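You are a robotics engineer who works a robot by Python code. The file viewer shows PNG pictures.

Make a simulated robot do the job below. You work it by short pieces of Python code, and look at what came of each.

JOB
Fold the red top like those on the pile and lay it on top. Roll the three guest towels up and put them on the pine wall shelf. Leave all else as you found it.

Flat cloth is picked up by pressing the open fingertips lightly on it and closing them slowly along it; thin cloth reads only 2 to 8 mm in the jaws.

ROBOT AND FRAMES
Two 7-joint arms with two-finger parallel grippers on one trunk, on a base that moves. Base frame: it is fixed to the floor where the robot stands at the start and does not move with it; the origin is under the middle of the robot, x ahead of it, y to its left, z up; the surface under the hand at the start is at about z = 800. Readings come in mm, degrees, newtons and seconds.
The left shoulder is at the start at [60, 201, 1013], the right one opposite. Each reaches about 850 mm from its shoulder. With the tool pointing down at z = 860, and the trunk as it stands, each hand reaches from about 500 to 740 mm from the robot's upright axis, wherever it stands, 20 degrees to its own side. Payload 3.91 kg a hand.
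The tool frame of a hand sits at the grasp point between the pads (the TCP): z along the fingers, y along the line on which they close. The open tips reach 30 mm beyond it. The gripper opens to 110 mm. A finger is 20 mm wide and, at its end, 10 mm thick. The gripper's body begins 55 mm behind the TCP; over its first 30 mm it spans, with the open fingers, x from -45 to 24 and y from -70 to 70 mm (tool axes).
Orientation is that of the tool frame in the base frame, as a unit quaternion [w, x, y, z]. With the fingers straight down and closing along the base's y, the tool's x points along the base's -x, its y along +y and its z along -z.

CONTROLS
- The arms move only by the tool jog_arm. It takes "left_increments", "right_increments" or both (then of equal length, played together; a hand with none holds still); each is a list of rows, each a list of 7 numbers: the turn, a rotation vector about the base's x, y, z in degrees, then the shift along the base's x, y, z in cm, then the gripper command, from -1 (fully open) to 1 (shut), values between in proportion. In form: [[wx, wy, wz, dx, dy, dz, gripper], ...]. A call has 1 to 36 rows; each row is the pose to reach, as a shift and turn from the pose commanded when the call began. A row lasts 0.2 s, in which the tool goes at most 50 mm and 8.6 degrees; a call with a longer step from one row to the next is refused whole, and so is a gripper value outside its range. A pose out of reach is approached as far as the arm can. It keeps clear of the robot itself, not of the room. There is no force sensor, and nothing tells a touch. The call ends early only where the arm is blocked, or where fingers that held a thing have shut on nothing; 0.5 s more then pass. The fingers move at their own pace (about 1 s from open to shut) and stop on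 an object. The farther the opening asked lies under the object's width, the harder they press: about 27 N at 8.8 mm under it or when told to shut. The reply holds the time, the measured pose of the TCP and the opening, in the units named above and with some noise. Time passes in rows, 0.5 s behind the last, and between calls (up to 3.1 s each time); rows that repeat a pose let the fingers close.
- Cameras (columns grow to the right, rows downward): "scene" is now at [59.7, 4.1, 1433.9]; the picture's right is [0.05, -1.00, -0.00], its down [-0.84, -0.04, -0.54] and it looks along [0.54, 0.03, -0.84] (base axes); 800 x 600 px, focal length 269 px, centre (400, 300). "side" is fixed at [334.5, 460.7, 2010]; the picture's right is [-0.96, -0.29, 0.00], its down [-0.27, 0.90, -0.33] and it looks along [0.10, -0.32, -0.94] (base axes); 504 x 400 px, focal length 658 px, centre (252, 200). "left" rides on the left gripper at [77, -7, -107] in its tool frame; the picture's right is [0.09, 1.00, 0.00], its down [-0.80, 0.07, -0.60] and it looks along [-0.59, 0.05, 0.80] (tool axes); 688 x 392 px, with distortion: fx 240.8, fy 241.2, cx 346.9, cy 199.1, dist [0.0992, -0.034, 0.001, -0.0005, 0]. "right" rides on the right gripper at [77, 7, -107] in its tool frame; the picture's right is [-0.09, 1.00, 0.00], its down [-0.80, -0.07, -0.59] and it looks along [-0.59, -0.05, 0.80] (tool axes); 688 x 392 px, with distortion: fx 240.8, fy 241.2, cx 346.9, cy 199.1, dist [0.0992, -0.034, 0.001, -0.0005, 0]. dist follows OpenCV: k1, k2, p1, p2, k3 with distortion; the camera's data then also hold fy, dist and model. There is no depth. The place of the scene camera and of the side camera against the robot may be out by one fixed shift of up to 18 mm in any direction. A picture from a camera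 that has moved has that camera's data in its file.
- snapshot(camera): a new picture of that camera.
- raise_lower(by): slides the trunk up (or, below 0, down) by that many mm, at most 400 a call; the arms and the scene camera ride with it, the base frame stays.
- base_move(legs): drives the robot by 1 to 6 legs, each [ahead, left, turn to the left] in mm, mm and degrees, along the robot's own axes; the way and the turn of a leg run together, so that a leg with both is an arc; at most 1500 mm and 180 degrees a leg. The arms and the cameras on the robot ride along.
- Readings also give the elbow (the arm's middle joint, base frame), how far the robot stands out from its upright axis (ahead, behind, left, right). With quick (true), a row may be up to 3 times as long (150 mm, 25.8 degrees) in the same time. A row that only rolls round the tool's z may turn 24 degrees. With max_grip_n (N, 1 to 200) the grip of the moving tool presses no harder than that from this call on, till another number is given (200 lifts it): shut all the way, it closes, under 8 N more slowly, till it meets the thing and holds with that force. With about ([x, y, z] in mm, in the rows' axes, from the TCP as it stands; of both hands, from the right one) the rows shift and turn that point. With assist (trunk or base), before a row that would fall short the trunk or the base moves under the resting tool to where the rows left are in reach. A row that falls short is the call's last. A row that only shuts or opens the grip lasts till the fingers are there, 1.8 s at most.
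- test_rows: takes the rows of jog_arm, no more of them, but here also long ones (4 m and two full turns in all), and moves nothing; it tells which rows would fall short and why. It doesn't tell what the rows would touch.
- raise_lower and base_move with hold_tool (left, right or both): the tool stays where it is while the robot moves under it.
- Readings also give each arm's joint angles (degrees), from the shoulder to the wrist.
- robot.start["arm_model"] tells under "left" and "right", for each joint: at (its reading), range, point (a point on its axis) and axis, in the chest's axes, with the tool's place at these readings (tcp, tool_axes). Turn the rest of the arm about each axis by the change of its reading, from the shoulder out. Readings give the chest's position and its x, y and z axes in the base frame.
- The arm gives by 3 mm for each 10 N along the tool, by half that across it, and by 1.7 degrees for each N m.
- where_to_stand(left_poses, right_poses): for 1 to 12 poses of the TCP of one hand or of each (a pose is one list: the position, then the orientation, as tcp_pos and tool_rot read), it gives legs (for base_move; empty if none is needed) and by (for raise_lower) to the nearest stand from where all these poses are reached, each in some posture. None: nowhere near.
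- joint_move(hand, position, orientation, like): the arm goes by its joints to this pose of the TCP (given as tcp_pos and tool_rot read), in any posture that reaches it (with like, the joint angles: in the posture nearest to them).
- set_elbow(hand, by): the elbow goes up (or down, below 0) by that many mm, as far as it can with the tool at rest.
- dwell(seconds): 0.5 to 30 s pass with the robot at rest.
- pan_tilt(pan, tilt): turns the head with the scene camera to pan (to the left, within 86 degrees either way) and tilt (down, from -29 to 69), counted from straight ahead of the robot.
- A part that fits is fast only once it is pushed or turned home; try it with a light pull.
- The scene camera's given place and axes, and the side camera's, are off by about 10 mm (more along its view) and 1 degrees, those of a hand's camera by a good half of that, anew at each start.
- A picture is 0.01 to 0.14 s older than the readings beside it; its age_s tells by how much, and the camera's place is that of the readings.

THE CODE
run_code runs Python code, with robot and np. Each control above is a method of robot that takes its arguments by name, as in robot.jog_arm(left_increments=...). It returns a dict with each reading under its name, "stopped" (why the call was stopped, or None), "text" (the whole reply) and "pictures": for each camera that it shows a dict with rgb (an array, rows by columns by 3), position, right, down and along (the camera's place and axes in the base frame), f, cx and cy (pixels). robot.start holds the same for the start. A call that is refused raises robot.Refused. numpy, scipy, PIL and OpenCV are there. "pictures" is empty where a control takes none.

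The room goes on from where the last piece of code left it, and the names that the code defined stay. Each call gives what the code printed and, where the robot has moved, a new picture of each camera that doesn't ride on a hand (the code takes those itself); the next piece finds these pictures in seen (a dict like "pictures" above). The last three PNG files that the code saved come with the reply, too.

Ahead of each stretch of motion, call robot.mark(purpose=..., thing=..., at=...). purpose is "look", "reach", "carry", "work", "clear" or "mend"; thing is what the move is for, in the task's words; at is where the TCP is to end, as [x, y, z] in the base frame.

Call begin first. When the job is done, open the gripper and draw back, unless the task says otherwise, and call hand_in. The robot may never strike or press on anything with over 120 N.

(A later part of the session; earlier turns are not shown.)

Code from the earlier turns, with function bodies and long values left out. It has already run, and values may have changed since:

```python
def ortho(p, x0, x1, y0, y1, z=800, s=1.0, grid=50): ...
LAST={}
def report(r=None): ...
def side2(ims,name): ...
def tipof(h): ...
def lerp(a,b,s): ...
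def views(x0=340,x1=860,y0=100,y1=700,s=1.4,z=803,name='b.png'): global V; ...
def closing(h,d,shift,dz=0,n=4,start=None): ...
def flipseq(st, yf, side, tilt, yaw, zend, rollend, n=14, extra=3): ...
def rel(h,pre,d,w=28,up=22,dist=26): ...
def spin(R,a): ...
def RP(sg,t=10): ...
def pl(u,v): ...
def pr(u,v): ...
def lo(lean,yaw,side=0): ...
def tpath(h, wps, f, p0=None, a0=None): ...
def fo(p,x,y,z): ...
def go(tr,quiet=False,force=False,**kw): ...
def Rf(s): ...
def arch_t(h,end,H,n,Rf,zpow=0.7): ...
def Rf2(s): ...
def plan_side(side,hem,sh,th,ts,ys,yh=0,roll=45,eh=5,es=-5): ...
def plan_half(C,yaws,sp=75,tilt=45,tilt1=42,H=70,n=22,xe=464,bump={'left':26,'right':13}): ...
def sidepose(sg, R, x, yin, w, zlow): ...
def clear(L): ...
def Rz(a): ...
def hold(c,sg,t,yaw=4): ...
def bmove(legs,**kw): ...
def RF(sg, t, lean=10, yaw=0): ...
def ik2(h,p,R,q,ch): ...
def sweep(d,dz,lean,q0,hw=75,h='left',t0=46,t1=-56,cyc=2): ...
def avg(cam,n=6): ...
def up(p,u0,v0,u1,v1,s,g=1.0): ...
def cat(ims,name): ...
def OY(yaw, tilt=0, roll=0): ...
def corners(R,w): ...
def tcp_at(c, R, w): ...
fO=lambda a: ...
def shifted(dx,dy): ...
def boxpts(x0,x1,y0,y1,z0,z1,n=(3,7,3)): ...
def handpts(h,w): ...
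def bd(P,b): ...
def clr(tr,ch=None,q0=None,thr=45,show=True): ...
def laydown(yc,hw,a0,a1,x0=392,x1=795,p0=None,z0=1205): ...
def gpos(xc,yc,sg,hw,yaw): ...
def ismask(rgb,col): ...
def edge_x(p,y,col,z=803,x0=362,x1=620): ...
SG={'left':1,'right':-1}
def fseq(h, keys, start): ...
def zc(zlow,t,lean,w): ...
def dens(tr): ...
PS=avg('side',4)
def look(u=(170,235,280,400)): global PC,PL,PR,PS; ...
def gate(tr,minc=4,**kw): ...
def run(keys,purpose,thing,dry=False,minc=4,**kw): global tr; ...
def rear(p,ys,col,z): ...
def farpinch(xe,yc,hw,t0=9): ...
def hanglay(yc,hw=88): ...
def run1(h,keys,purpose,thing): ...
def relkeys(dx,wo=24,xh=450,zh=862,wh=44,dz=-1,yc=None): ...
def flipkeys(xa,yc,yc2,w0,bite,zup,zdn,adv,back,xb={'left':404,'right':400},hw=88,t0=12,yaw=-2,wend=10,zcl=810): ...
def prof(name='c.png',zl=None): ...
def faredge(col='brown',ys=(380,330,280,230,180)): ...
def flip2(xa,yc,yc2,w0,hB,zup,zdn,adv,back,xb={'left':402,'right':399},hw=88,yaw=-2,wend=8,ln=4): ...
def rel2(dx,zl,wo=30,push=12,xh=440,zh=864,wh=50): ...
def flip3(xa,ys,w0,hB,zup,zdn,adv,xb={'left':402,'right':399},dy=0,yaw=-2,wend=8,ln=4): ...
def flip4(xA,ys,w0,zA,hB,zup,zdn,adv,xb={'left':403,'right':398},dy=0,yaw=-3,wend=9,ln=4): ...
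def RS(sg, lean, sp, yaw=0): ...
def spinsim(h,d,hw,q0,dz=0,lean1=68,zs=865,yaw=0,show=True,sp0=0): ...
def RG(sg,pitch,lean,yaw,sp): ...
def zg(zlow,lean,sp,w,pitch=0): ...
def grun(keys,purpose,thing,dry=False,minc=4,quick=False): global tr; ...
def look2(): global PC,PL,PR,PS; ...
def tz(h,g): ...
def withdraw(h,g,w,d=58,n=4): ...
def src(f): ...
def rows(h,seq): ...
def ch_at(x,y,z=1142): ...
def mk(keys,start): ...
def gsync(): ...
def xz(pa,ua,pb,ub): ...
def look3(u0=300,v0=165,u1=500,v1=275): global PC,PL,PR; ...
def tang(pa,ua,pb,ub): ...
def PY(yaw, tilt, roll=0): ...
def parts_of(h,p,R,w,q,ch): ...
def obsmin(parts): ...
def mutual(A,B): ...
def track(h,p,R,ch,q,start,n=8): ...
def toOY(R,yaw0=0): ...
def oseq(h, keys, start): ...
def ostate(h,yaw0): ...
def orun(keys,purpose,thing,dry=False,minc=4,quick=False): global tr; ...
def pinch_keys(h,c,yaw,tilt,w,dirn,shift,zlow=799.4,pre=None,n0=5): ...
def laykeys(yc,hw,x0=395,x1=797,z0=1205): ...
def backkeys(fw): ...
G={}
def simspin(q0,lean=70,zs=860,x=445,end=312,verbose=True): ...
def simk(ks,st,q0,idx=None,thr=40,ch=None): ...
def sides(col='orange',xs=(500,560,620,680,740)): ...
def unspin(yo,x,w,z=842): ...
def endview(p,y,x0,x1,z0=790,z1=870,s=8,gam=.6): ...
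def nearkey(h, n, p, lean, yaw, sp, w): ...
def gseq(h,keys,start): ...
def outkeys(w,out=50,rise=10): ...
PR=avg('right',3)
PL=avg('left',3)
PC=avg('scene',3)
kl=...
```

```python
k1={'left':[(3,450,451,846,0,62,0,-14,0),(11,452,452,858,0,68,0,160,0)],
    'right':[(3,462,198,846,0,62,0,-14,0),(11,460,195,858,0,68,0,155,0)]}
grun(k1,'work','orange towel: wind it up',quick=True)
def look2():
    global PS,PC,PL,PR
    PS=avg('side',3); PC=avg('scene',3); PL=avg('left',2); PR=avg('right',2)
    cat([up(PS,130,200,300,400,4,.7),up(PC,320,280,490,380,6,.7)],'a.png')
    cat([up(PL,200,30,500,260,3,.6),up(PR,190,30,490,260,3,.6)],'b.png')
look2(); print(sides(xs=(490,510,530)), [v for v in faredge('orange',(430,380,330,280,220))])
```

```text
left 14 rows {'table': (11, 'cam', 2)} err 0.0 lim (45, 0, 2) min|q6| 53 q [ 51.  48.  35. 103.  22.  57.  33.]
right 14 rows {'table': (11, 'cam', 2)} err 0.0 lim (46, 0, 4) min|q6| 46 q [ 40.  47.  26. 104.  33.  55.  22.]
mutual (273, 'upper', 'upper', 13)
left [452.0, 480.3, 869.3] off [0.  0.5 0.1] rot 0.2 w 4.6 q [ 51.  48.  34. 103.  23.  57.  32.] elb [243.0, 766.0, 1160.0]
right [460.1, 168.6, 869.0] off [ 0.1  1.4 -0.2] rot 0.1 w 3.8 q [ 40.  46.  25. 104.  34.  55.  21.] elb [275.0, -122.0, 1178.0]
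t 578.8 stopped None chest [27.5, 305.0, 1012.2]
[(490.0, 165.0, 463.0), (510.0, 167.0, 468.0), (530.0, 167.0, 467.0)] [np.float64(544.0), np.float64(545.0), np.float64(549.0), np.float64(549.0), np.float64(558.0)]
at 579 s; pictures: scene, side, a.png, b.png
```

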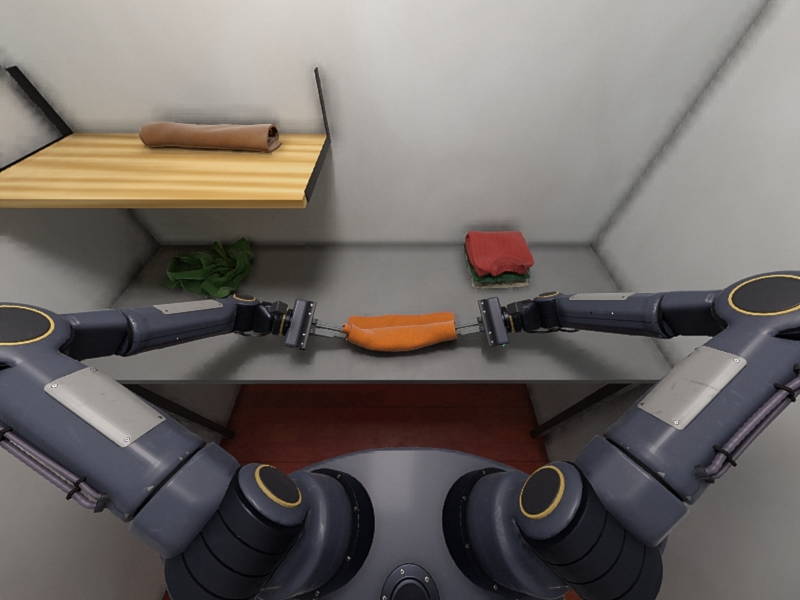

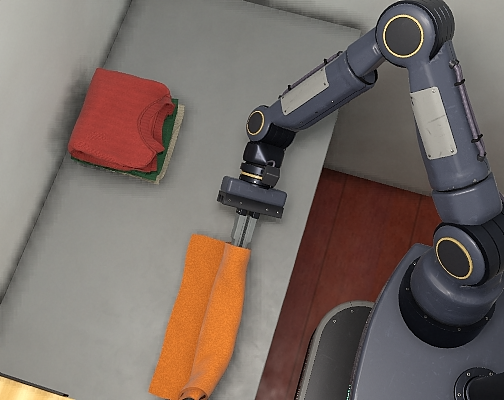

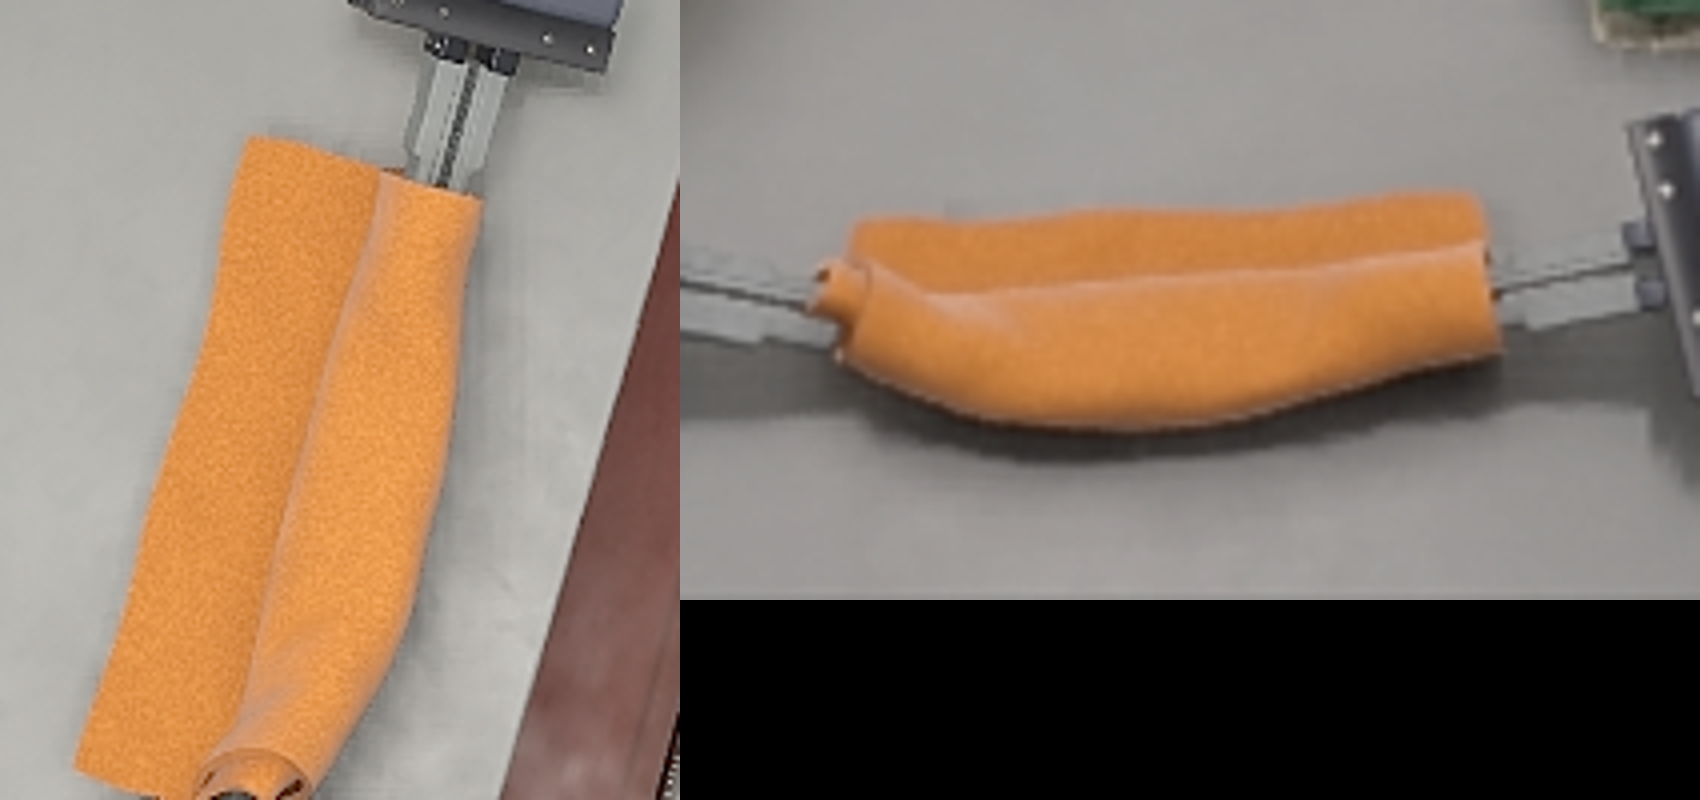

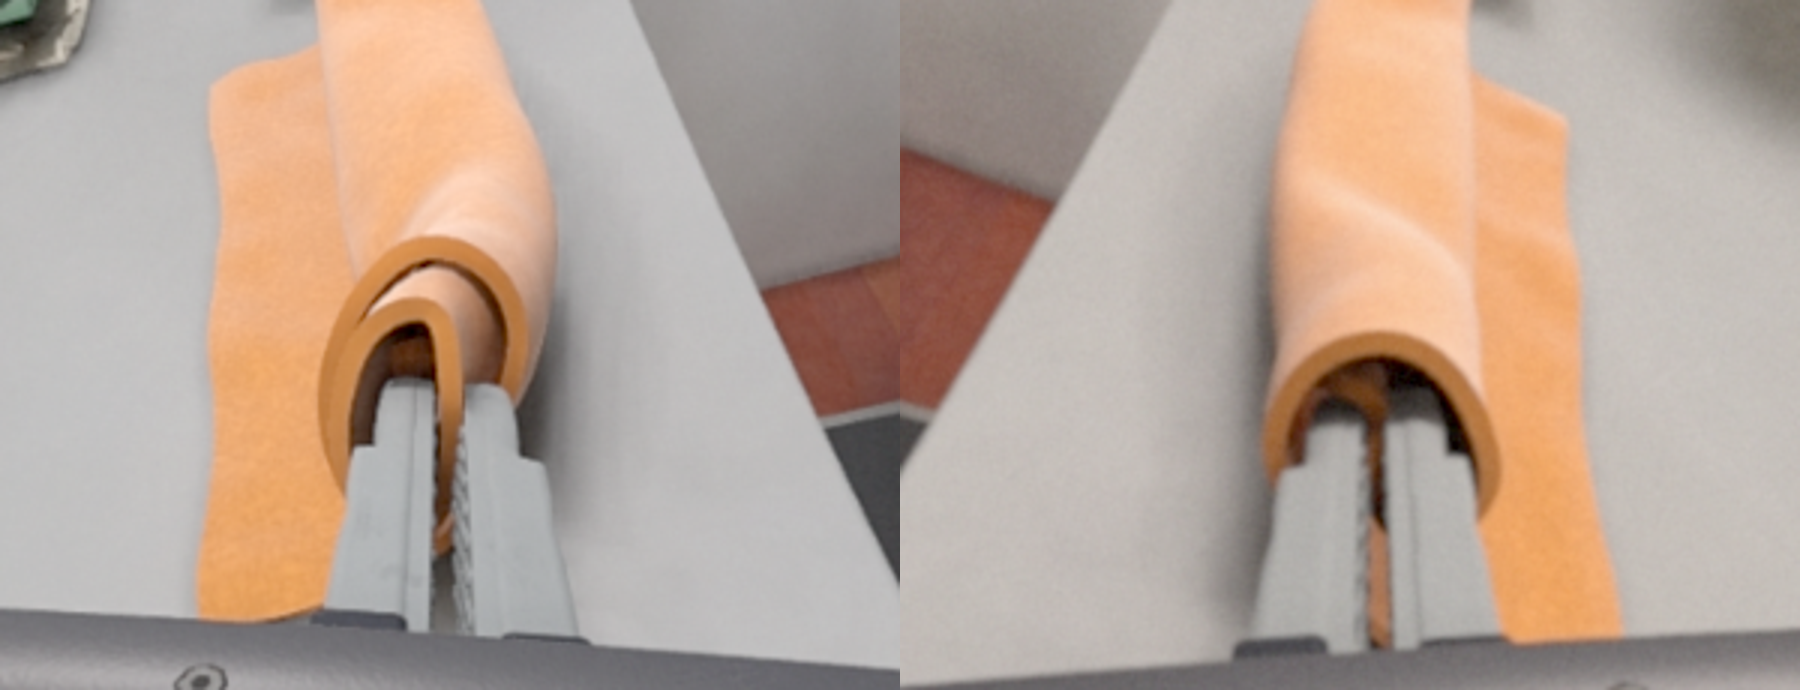

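```python
k2={'left':[(7,456,452,859,0,69,0,274,0),(2,458,452,853,0,66,8,300,0),(4,456,452,827,0,54,22,315,0)],
    'right':[(7,458,195,859,0,69,0,280,0),(2,459,195,853,0,66,-8,308,0),(4,457,196,827,0,54,-20,326,0)]}
simk(k2,G,{h:LAST[h+'_joint angles'] for h in SG})
grun(k2,'work','orange towel: wind it up',quick=True); look2(); print([v for v in faredge('orange',(430,380,330,280,220))], rear(PS,[420,380,330,280,220],'orange',815))
```

```text
left 6 [ 32.  44.   9. 102.  41.  66. 132.] 0.0 [ 282.  708. 1199.]
left 8 [ 30.  40.   4. 108.  50.  60. 153.] 0.0 [ 274.  697. 1218.]
left 12 [ 25.  35.   2. 120.  63.  39. 165.] 0.0 [ 259.  679. 1246.]
right 6 [ 22.  44.   1. 104.  50.  65. 133.] 0.0 [ 304.  -61. 1212.]
right 8 [ 19.  41.  -4. 111.  59.  59. 156.] 0.0 [ 296.  -50. 1229.]
right 12 [ 13.  36.  -6. 121.  72.  41. 171.] 0.0 [ 282.  -30. 1253.]
left 13 rows {'table': (12, 'body', 4)} err 0.0 lim (7, 12, 7) min|q6| 39 q [ 25.  35.   2. 120.  63.  39. 165.]
right 13 rows {'table': (12, 'body', 3)} err 0.0 lim (1, 12, 7) min|q6| 41 q [ 13.  36.  -6. 121.  72.  41. 171.]
mutual (273, 'upper', 'upper', 12)
left 13 rows {'table': (12, 'body', 4)} err 0.0 lim (7, 12, 7) min|q6| 39 q [ 25.  35.   2. 120.  63.  39. 165.]
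right 13 rows {'table': (12, 'body', 3)} err 0.0 lim (1, 12, 7) min|q6| 41 q [ 13.  36.  -6. 121.  72.  41. 171.]
mutual (273, 'upper', 'upper', 12)
left [445.6, 475.2, 844.7] off [-1.3  0.7  0.1] rot 0.2 w 4.6 q [ 24.  34.   1. 120.  64.  40. 164.] elb [257.0, 676.0, 1248.0]
right [448.0, 173.8, 844.4] off [-0.7  0.6 -0.2] rot 0.2 w 3.8 q [ 12.  36.  -7. 122.  73.  41. 170.] elb [282.0, -28.0, 1255.0]
t 581.9 stopped None chest [27.3, 305.0, 1012.0]
[np.float64(493.0), np.float64(499.0), np.float64(499.0), np.float64(497.0), np.float64(491.0)] [np.float64(429.5), np.float64(433.0), np.float64(434.0), np.float64(433.0), np.float64(427.0)]
at 582 s; pictures: scene, side, a.png, b.png
```

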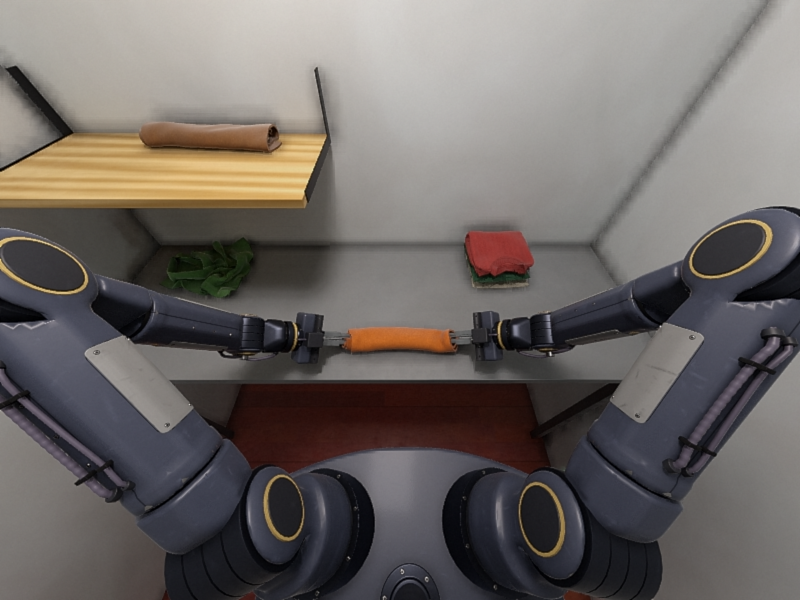

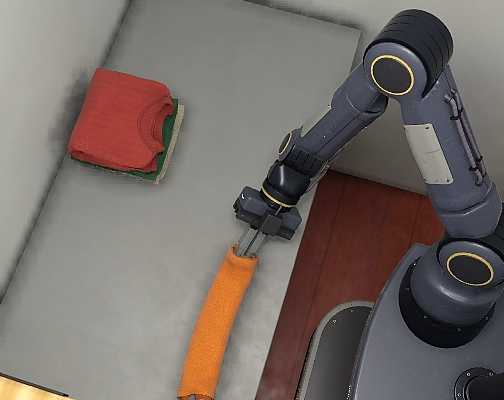

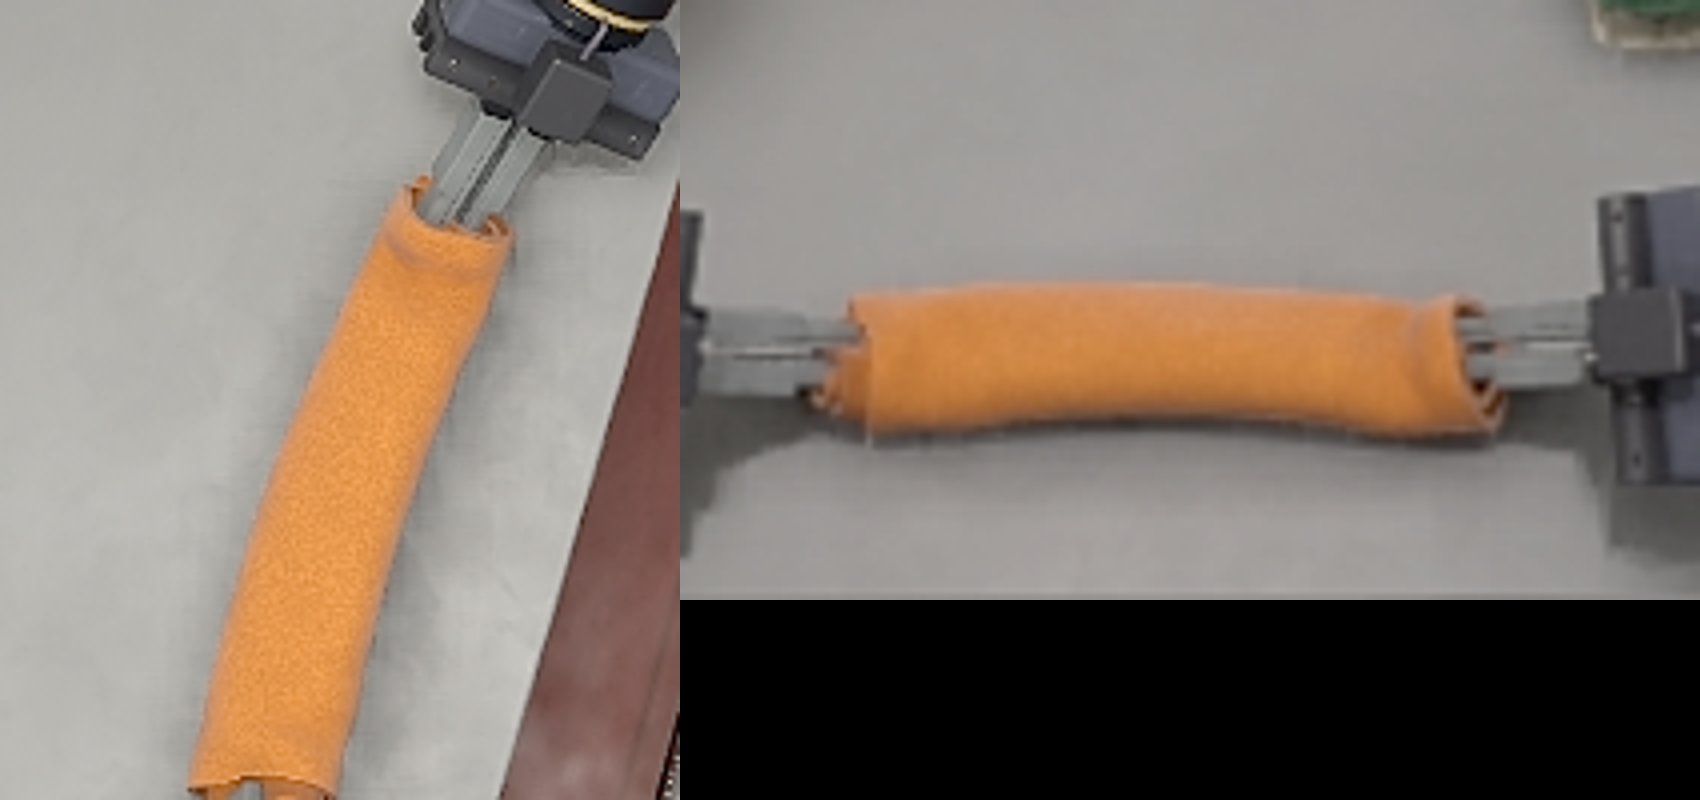

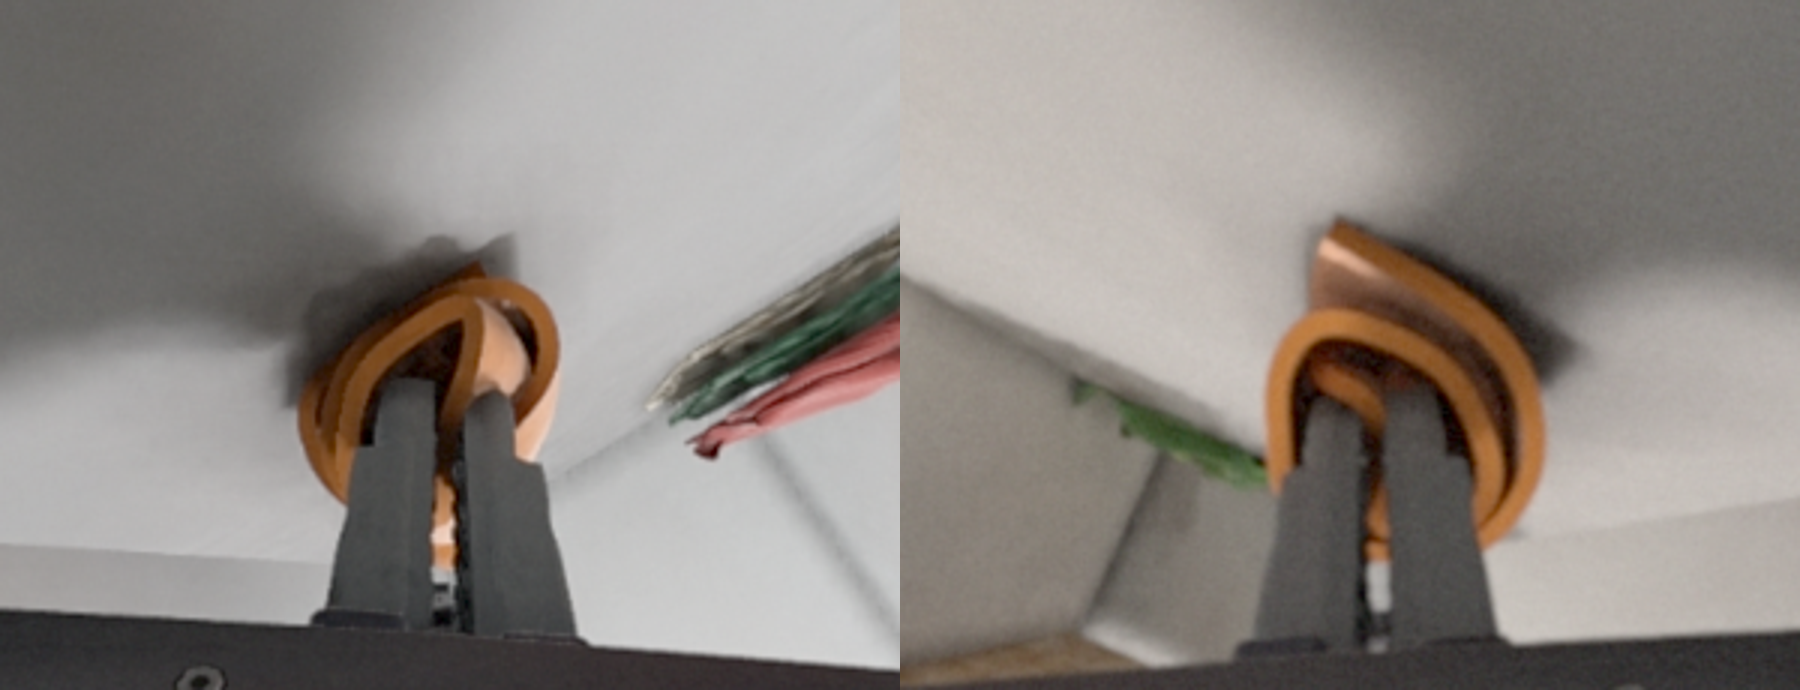

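```python
x,y,z,pt,ln,yw,sp,w=G['left']
grun({'left':[(2,x,y,z+1,pt,ln,yw,sp,13),(4,x-4,y+48,z+12,0,54,19,308,13)]},'clear','orange towel roll',quick=True)
look2(); print([v for v in faredge('orange',(430,400,330,280,220))], rear(PS,[420,400,330,280,220],'orange',818))
```

```text
left 6 rows {'table': (23, 'body', 0)} err 0.0 lim (7, 1, 7) min|q6| 40 q [ 27.  32.  -3. 114.  52.  50. 163.]
left [444.4, 523.0, 856.8] off [0.3 0.1 0.2] rot 0.1 w 13.3 q [ 27.  32.  -3. 115.  53.  50. 163.] elb [243.0, 681.0, 1254.0]
right [448.1, 173.6, 844.5] off [-0.6  0.4 -0.1] rot 0.2 w 3.8 q [ 12.  36.  -7. 121.  73.  42. 170.] elb [281.0, -28.0, 1254.9]
t 584.9 stopped None chest [27.3, 305.1, 1012.0]
[np.float64(489.0), np.float64(492.0), np.float64(499.0), np.float64(496.0), np.float64(493.0)] [np.float64(425.0), np.float64(426.5), np.float64(432.0), np.float64(431.0), np.float64(425.0)]
at 585 s; pictures: scene, side, a.png, b.png
```

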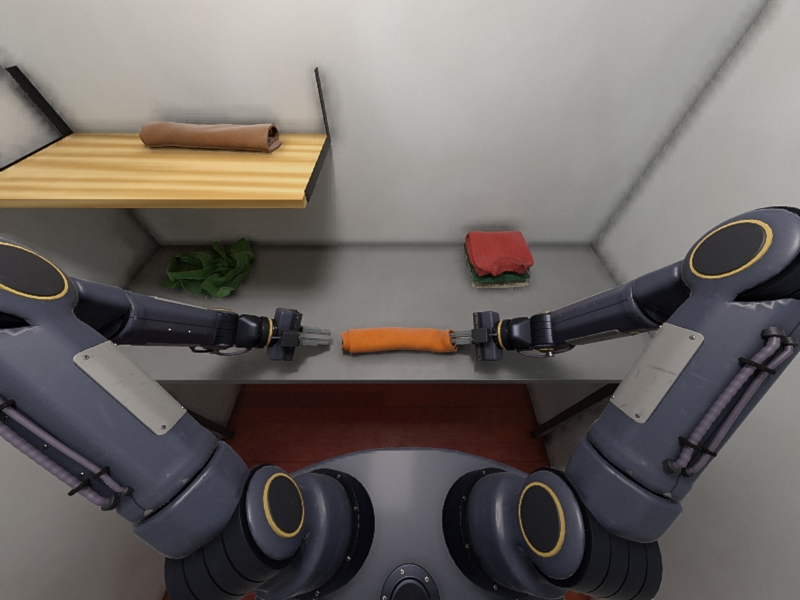

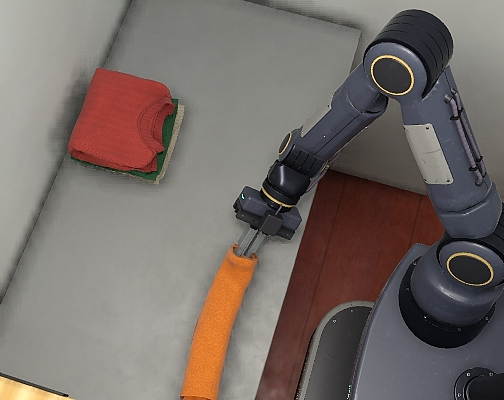

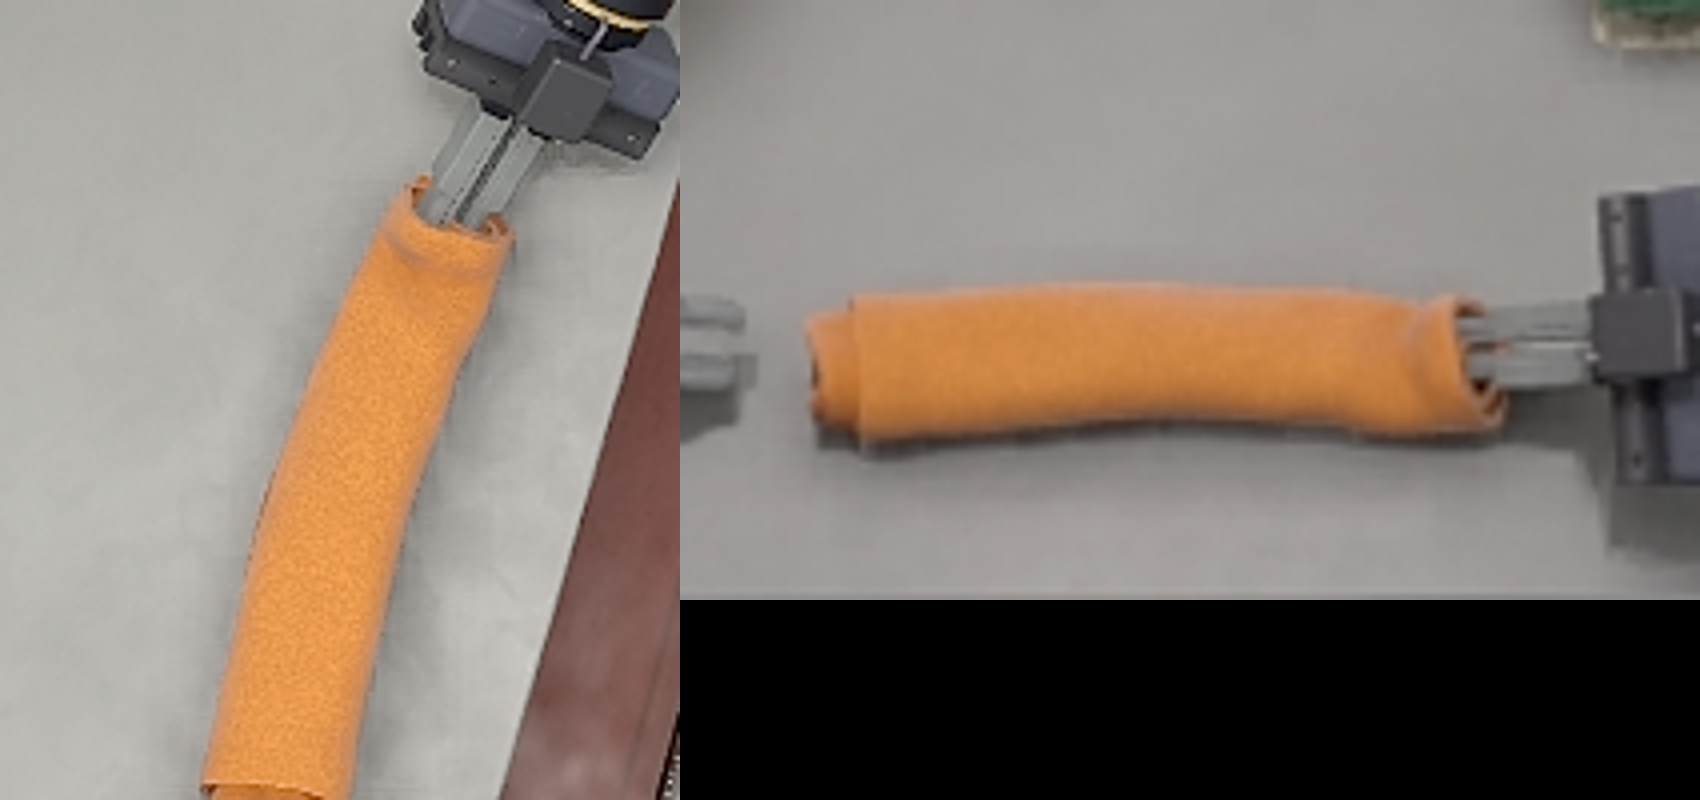

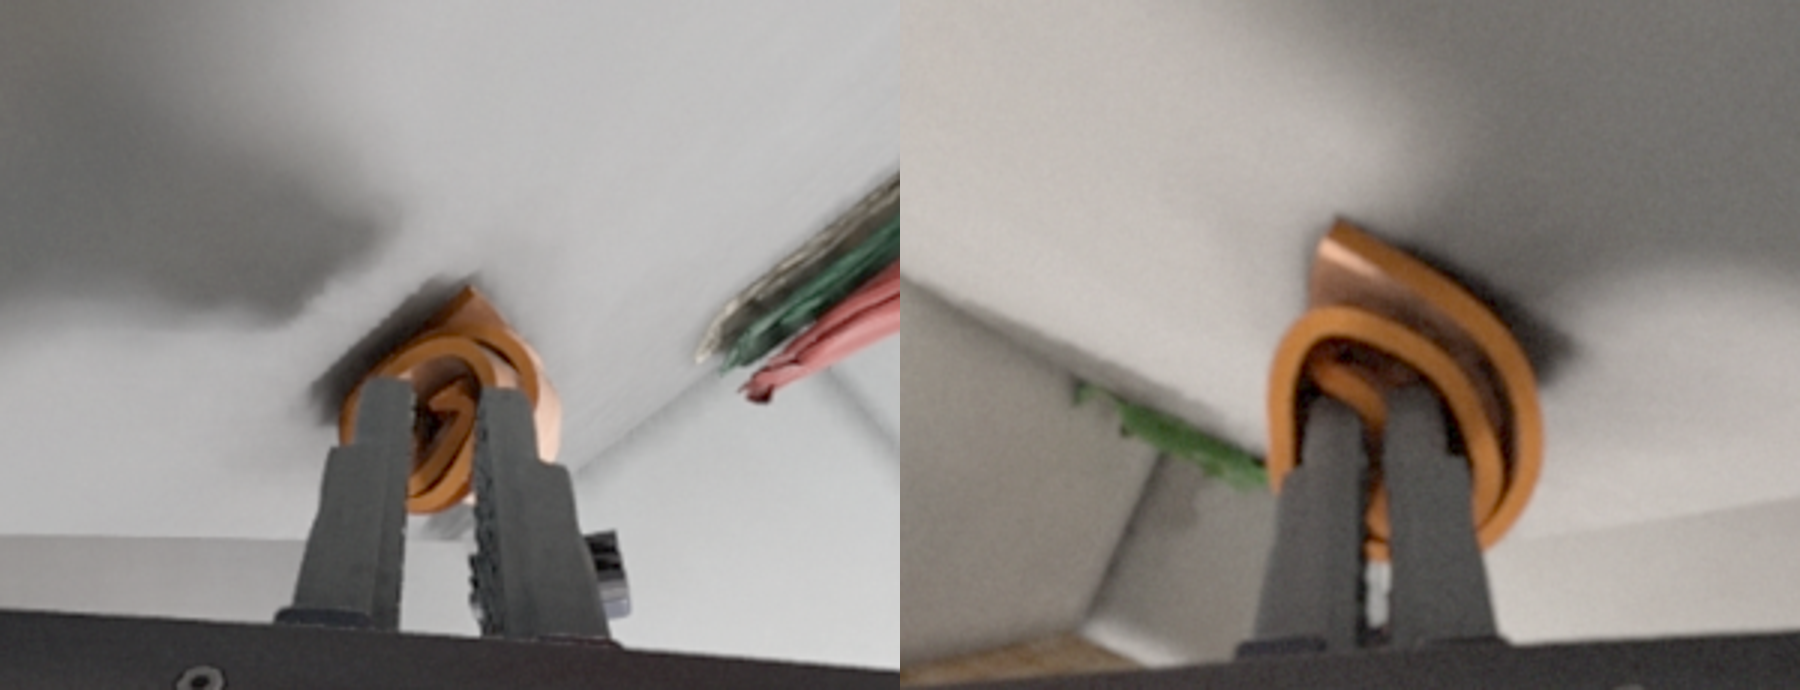

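```python
def topkeys(h,xc,y,pit=24,w0=82,w1=19.5,zc=822):
    z0=zg(801.5,8,0,w0,pitch=pit); z1=zg(801.5,8,0,w1+3,pitch=pit); t=np.tan(np.radians(pit)); X=lambda z: xc+(zc-z)*t
    return [(5,X(z0+50),y+10*SG[h],z0+50,pit,14,0,0,w0),(3,X(z0),y,z0+1,pit,8,0,0,w0),(5,X(z1),y,z1,pit,8,0,0,w1+2),(1,X(z1),y,z1,pit,8,0,0,w1)]
kL=[(4,450,500,862,0,56,12,235,24),(8,446,478,890,4,50,2,70,56)]+topkeys('left',457,400)
grun({'left':kL,'right':[(26,*G['right'])]},'reach','orange towel roll',quick=True,dry=True)
grun({'left':kL},'reach','orange towel roll',quick=True); look2()
```

```text
left 26 rows {} err 0.0 lim (21, 16, 4) min|q6| 19 q [  4.  36.  22. 127. -98.  28.   8.]
right 26 rows {'table': (18, 'cam', 25)} err 0.0 lim (1, 0, 7) min|q6| 41 q [ 12.  36.  -7. 121.  73.  41. 171.]
mutual (185, 'plug', 'fing', 25)
[array([23.9, 24. ]), array([0., 0.])]
left 26 rows {} err 0.0 lim (21, 16, 4) min|q6| 19 q [  4.  36.  22. 127. -98.  28.   8.]
left [450.0, 403.6, 839.4] off [ 0.3 -0.6  1. ] rot 0.2 w 21.3 q [  2.  35.  19. 127. -98.  26.   9.] elb [280.0, 607.0, 1270.0]
right [448.2, 173.1, 845.3] off [-0.5 -0.1  0.7] rot 0.2 w 3.8 q [ 12.  36.  -7. 121.  73.  41. 171.] elb [281.0, -27.0, 1256.0]
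t 591.8 stopped None chest [27.2, 304.5, 1012.4]
at 592 s; pictures: scene, side, a.png, b.png
```

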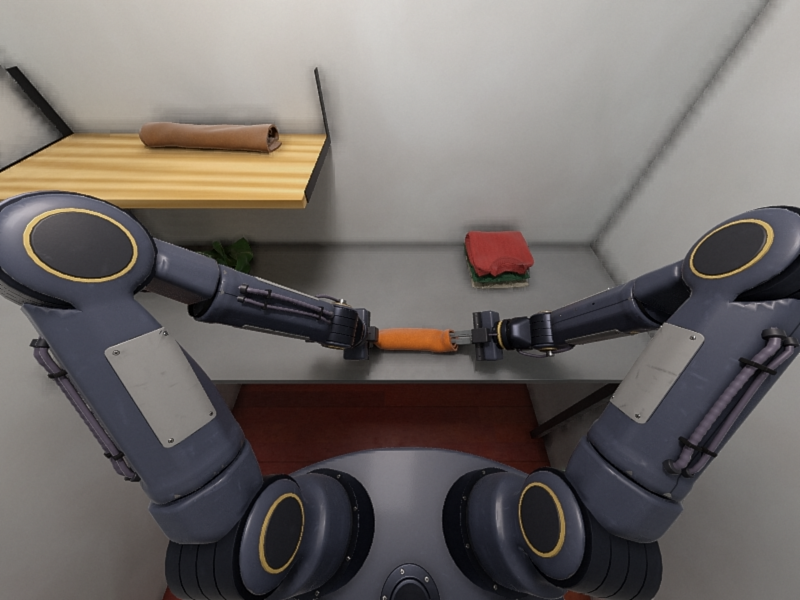

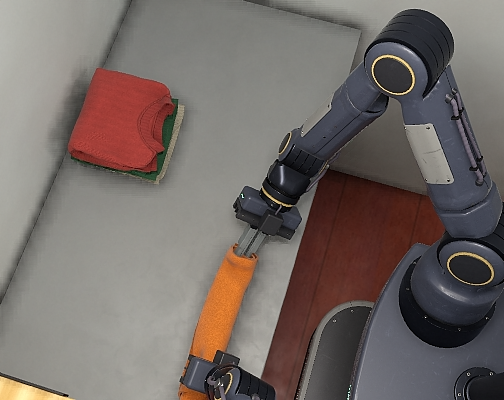

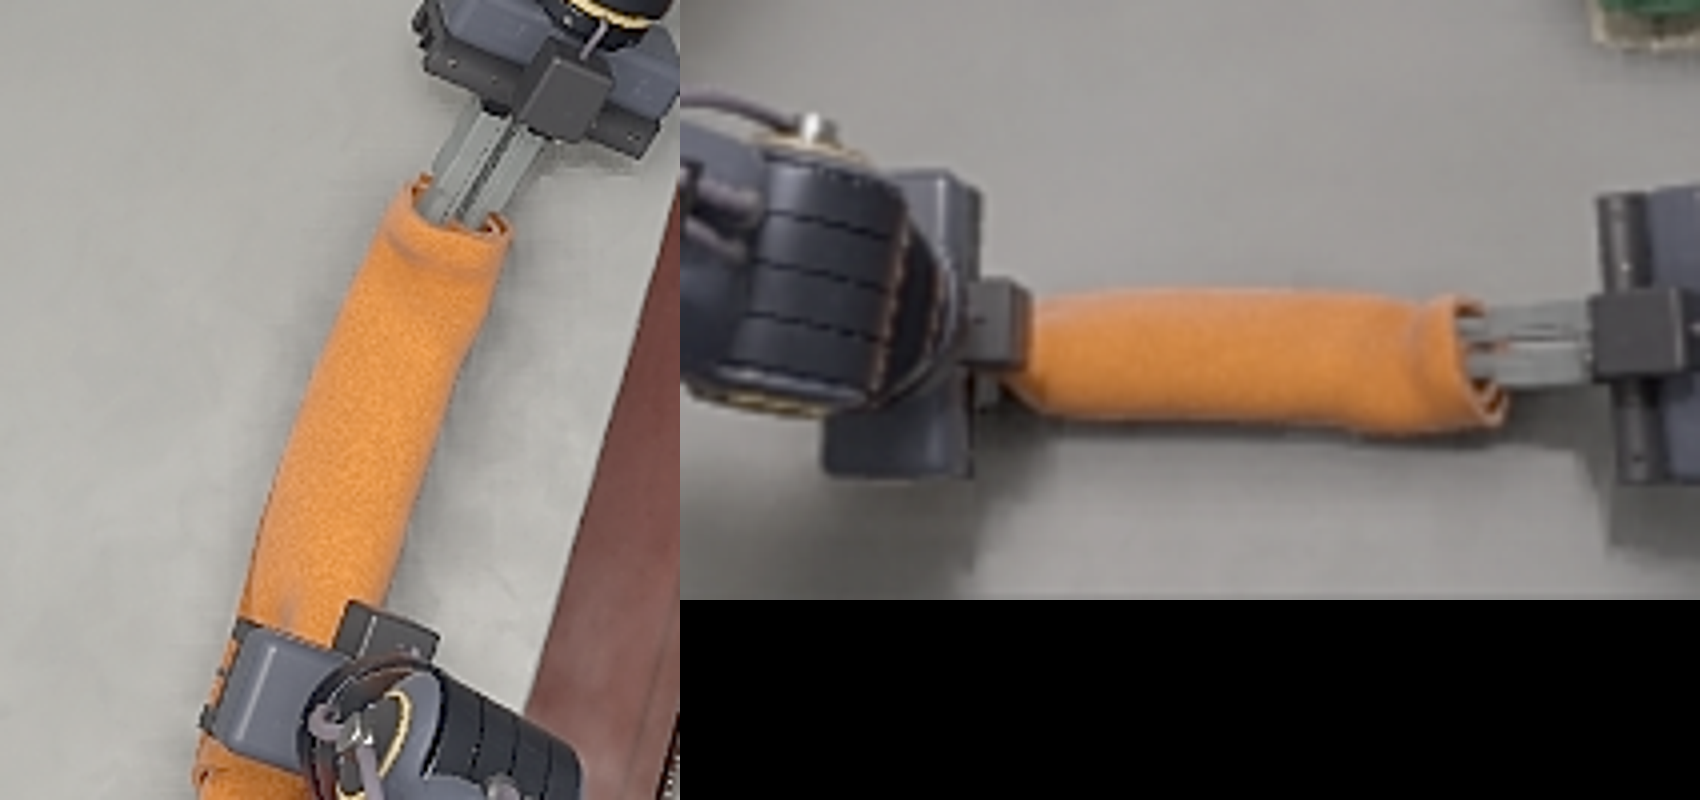

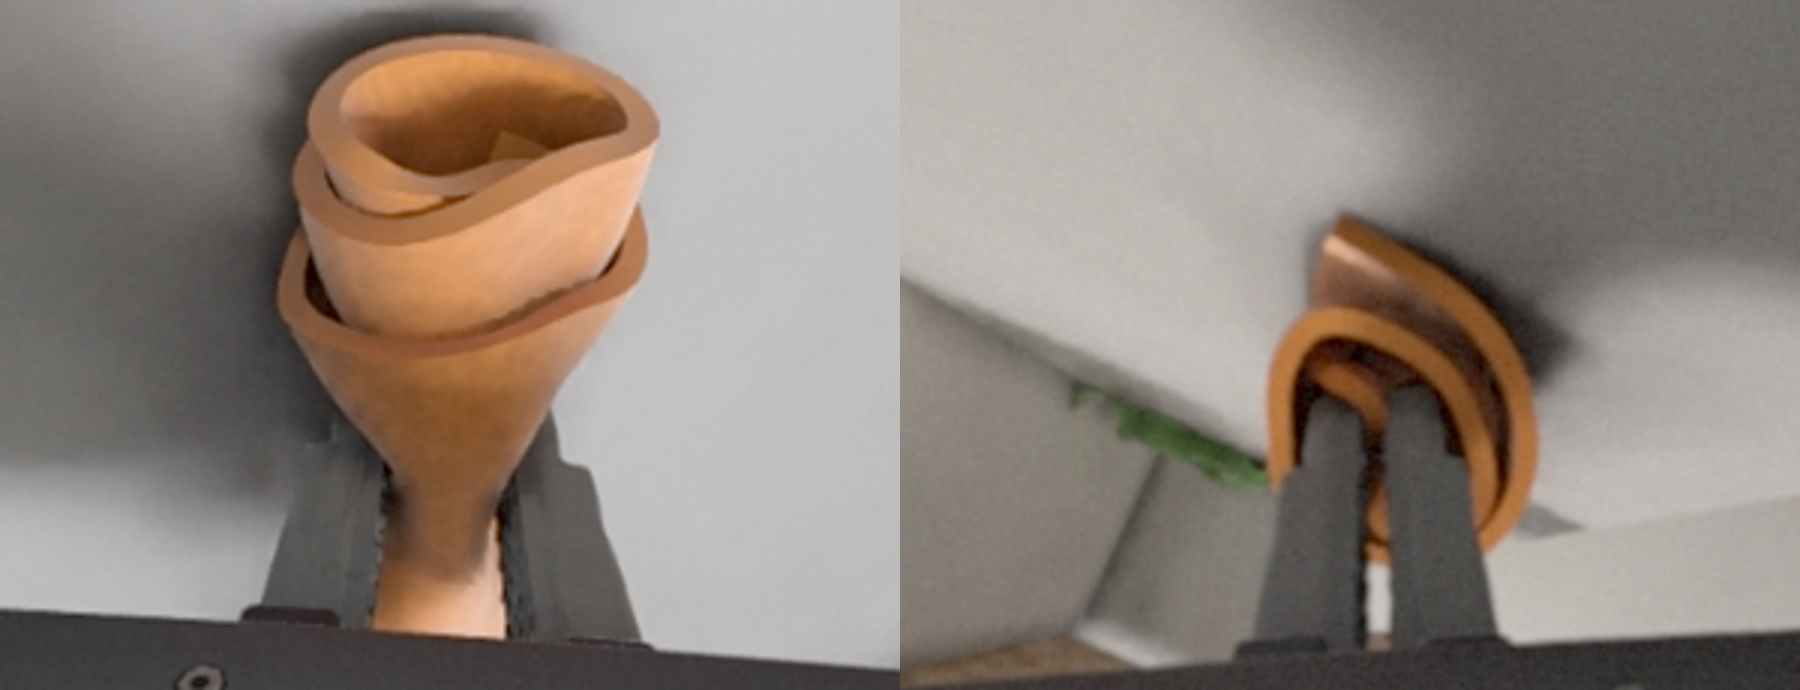

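```python
report(); print({h:np.round(G[h],1).tolist() for h in G}); print({h:tipof(h).round(1).tolist() for h in G})
```

```text
left [450.0, 403.6, 839.4] off [ 0.3 -0.6  1. ] rot 0.2 w 21.3 q [  2.  35.  19. 127. -98.  26.   9.] elb [280.0, 607.0, 1270.0]
right [448.2, 173.1, 845.3] off [-0.5 -0.1  0.7] rot 0.2 w 3.8 q [ 12.  36.  -7. 121.  73.  41. 171.] elb [281.0, -27.0, 1256.0]
t 591.8 stopped None chest [27.2, 304.5, 1012.4]
{'left': [461.8, 400.0, 811.3, 24.0, 8.0, 0.0, 0.0, 19.5], 'right': [457.0, 196.0, 827.0, 0.0, 54.0, -20.0, 326.0, 0.0]}
{'left': [461.8, 400.0, 811.3], 'right': [457.0, 196.0, 827.0]}
at 592 s; pictures: none, as the robot has not moved
```

```python
x,y,z,pt,ln,yw,sp,w=G['right']
grun({'right':[(2,x,y,z+1,pt,ln,yw,sp-1,13),(4,x-6,y-58,z+14,0,54,-18,316,13)]},'clear','orange towel roll',quick=True)
look2(); print([v for v in faredge('orange',(330,280,240,200))], rear(PS,[330,280,240,200],'orange',818))
side2([ortho(PS,400,520,120,420,z=822,s=4,grid=20)],'a.png')
```

```text
right 6 rows {'table': (18, 'cam', 0)} err 0.0 lim (1, 0, 7) min|q6| 41 q [ 16.  33. -12. 117.  60.  51. 167.]
left [450.0, 403.6, 839.5] off [ 0.3 -0.6  1.1] rot 0.3 w 21.3 q [  2.  35.  19. 127. -98.  26.   9.] elb [280.0, 607.0, 1270.0]
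right [442.9, 114.2, 858.3] off [-0.6 -0.7 -0.3] rot 0.2 w 12.5 q [ 16.  32. -12. 117.  60.  51. 167.] elb [261.0, -42.0, 1263.0]
t 593.9 stopped None chest [27.2, 304.3, 1012.4]
[np.float64(495.0), np.float64(491.0), np.float64(488.0), np.float64(485.0)] [np.float64(428.5), np.float64(425.5), np.float64(424.5), np.float64(421.5)]
at 594 s; pictures: scene, side, b.png, a.png
```

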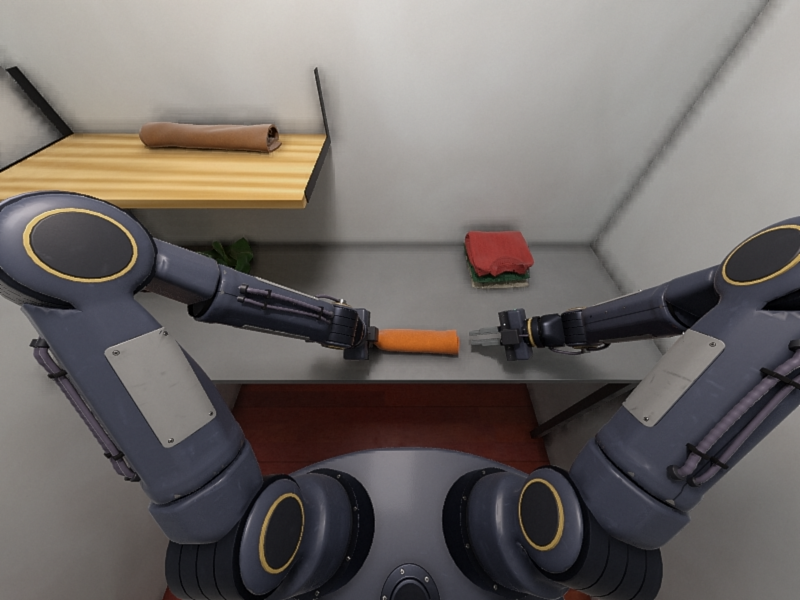

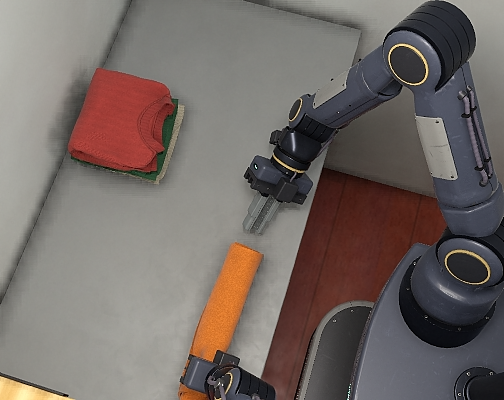

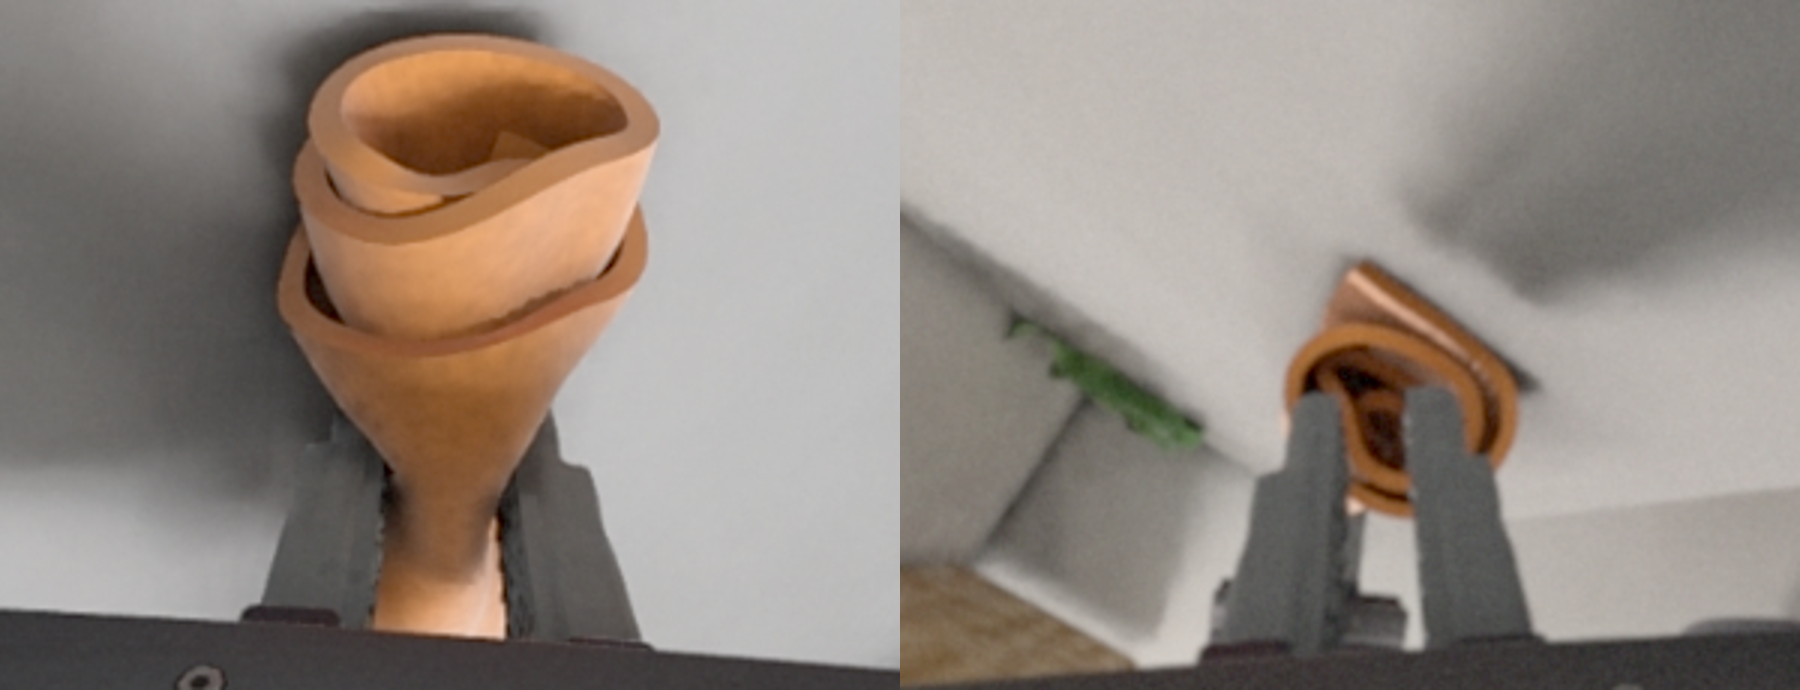

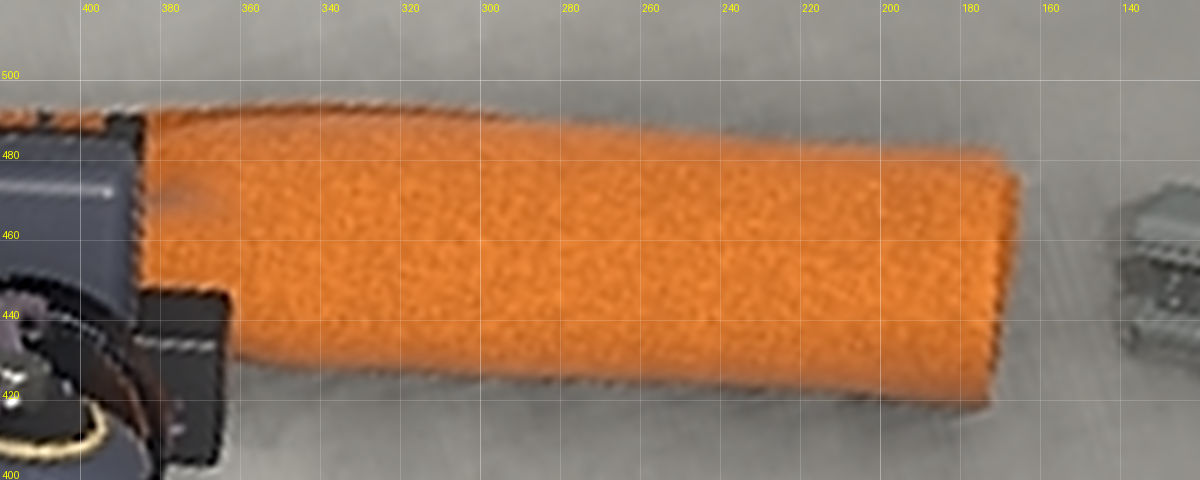

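```python
kR=[(4,448,134,866,0,56,-10,242,24),(9,446,160,890,4,50,-2,62,56)]+topkeys('right',455,242)
grun({'right':kR,'left':[(27,*G['left'])]},'reach','orange towel roll',quick=True,dry=True)
grun({'right':kR},'reach','orange towel roll',quick=True)
up1={h:[(3,458,G[h][1],G[h][2]+70,24,8,0,0,19.5),(6,440,G[h][1],1105,34,8,0,0,19.5)] for h in G}
grun(up1,'carry','orange towel roll')
PC=avg('scene',3); PL=avg('left',2); PR=avg('right',2)
cat([up(PC,300,220,520,320,7,.7)],'a.png'); cat([up(PL,200,0,500,260,3,.6),up(PR,190,0,490,260,3,.6)],'b.png')
```

```text
right 27 rows {} err 0.0 lim (21, 0, 7) min|q6| 0 q [-47.  41. -32. 125. -72.  -1.   2.]
left 27 rows {} err 0.0 lim (25, 0, 4) min|q6| 26 q [  2.  36.  19. 127. -98.  26.   9.]
mutual (49, 'plug', 'plug', 26)
[array([24.1, 22.6]), array([0., 0.])]
right 27 rows {} err 0.0 lim (21, 0, 7) min|q6| 0 q [-47.  41. -32. 125. -72.  -1.   2.]
left [450.1, 403.7, 839.7] off [ 0.4 -0.5  1.3] rot 0.2 w 21.3 q [  2.  35.  19. 127. -97.  26.   9.] elb [280.0, 607.0, 1270.0]
right [447.2, 238.8, 839.5] off [-0.5  1.   1.1] rot 0.5 w 22.4 q [-24.  36.  -5. 126. -94.  15.  16.] elb [268.0, 87.0, 1297.0]
t 600.3 stopped None chest [26.9, 305.1, 1012.2]
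left 9 rows {} err 0.0 lim (25, 0, 4) min|q6| 27 q [  8.  -4.  43. 110. -30.  53. -49.]
right 9 rows {} err 0.0 lim (27, 0, 4) min|q6| 18 q [-18.   1.  24. 109. -36.  55. -40.]
mutual (49, 'plug', 'plug', 8)
left [423.4, 404.5, 1129.6] off [ 0.   0.3 -0. ] rot 0.5 w 20.9 q [  6.  -4.  40. 110. -30.  53. -50.] elb [61.0, 620.0, 1330.0]
right [423.1, 238.4, 1129.7] off [-0.3  0.6  0.1] rot 0.3 w 21.3 q [-20.   1.  22. 109. -36.  55. -40.] elb [91.0, -11.0, 1330.0]
t 603.3 stopped None chest [26.4, 304.9, 1012.2]
at 604 s; pictures: scene, side, a.png, b.png
```

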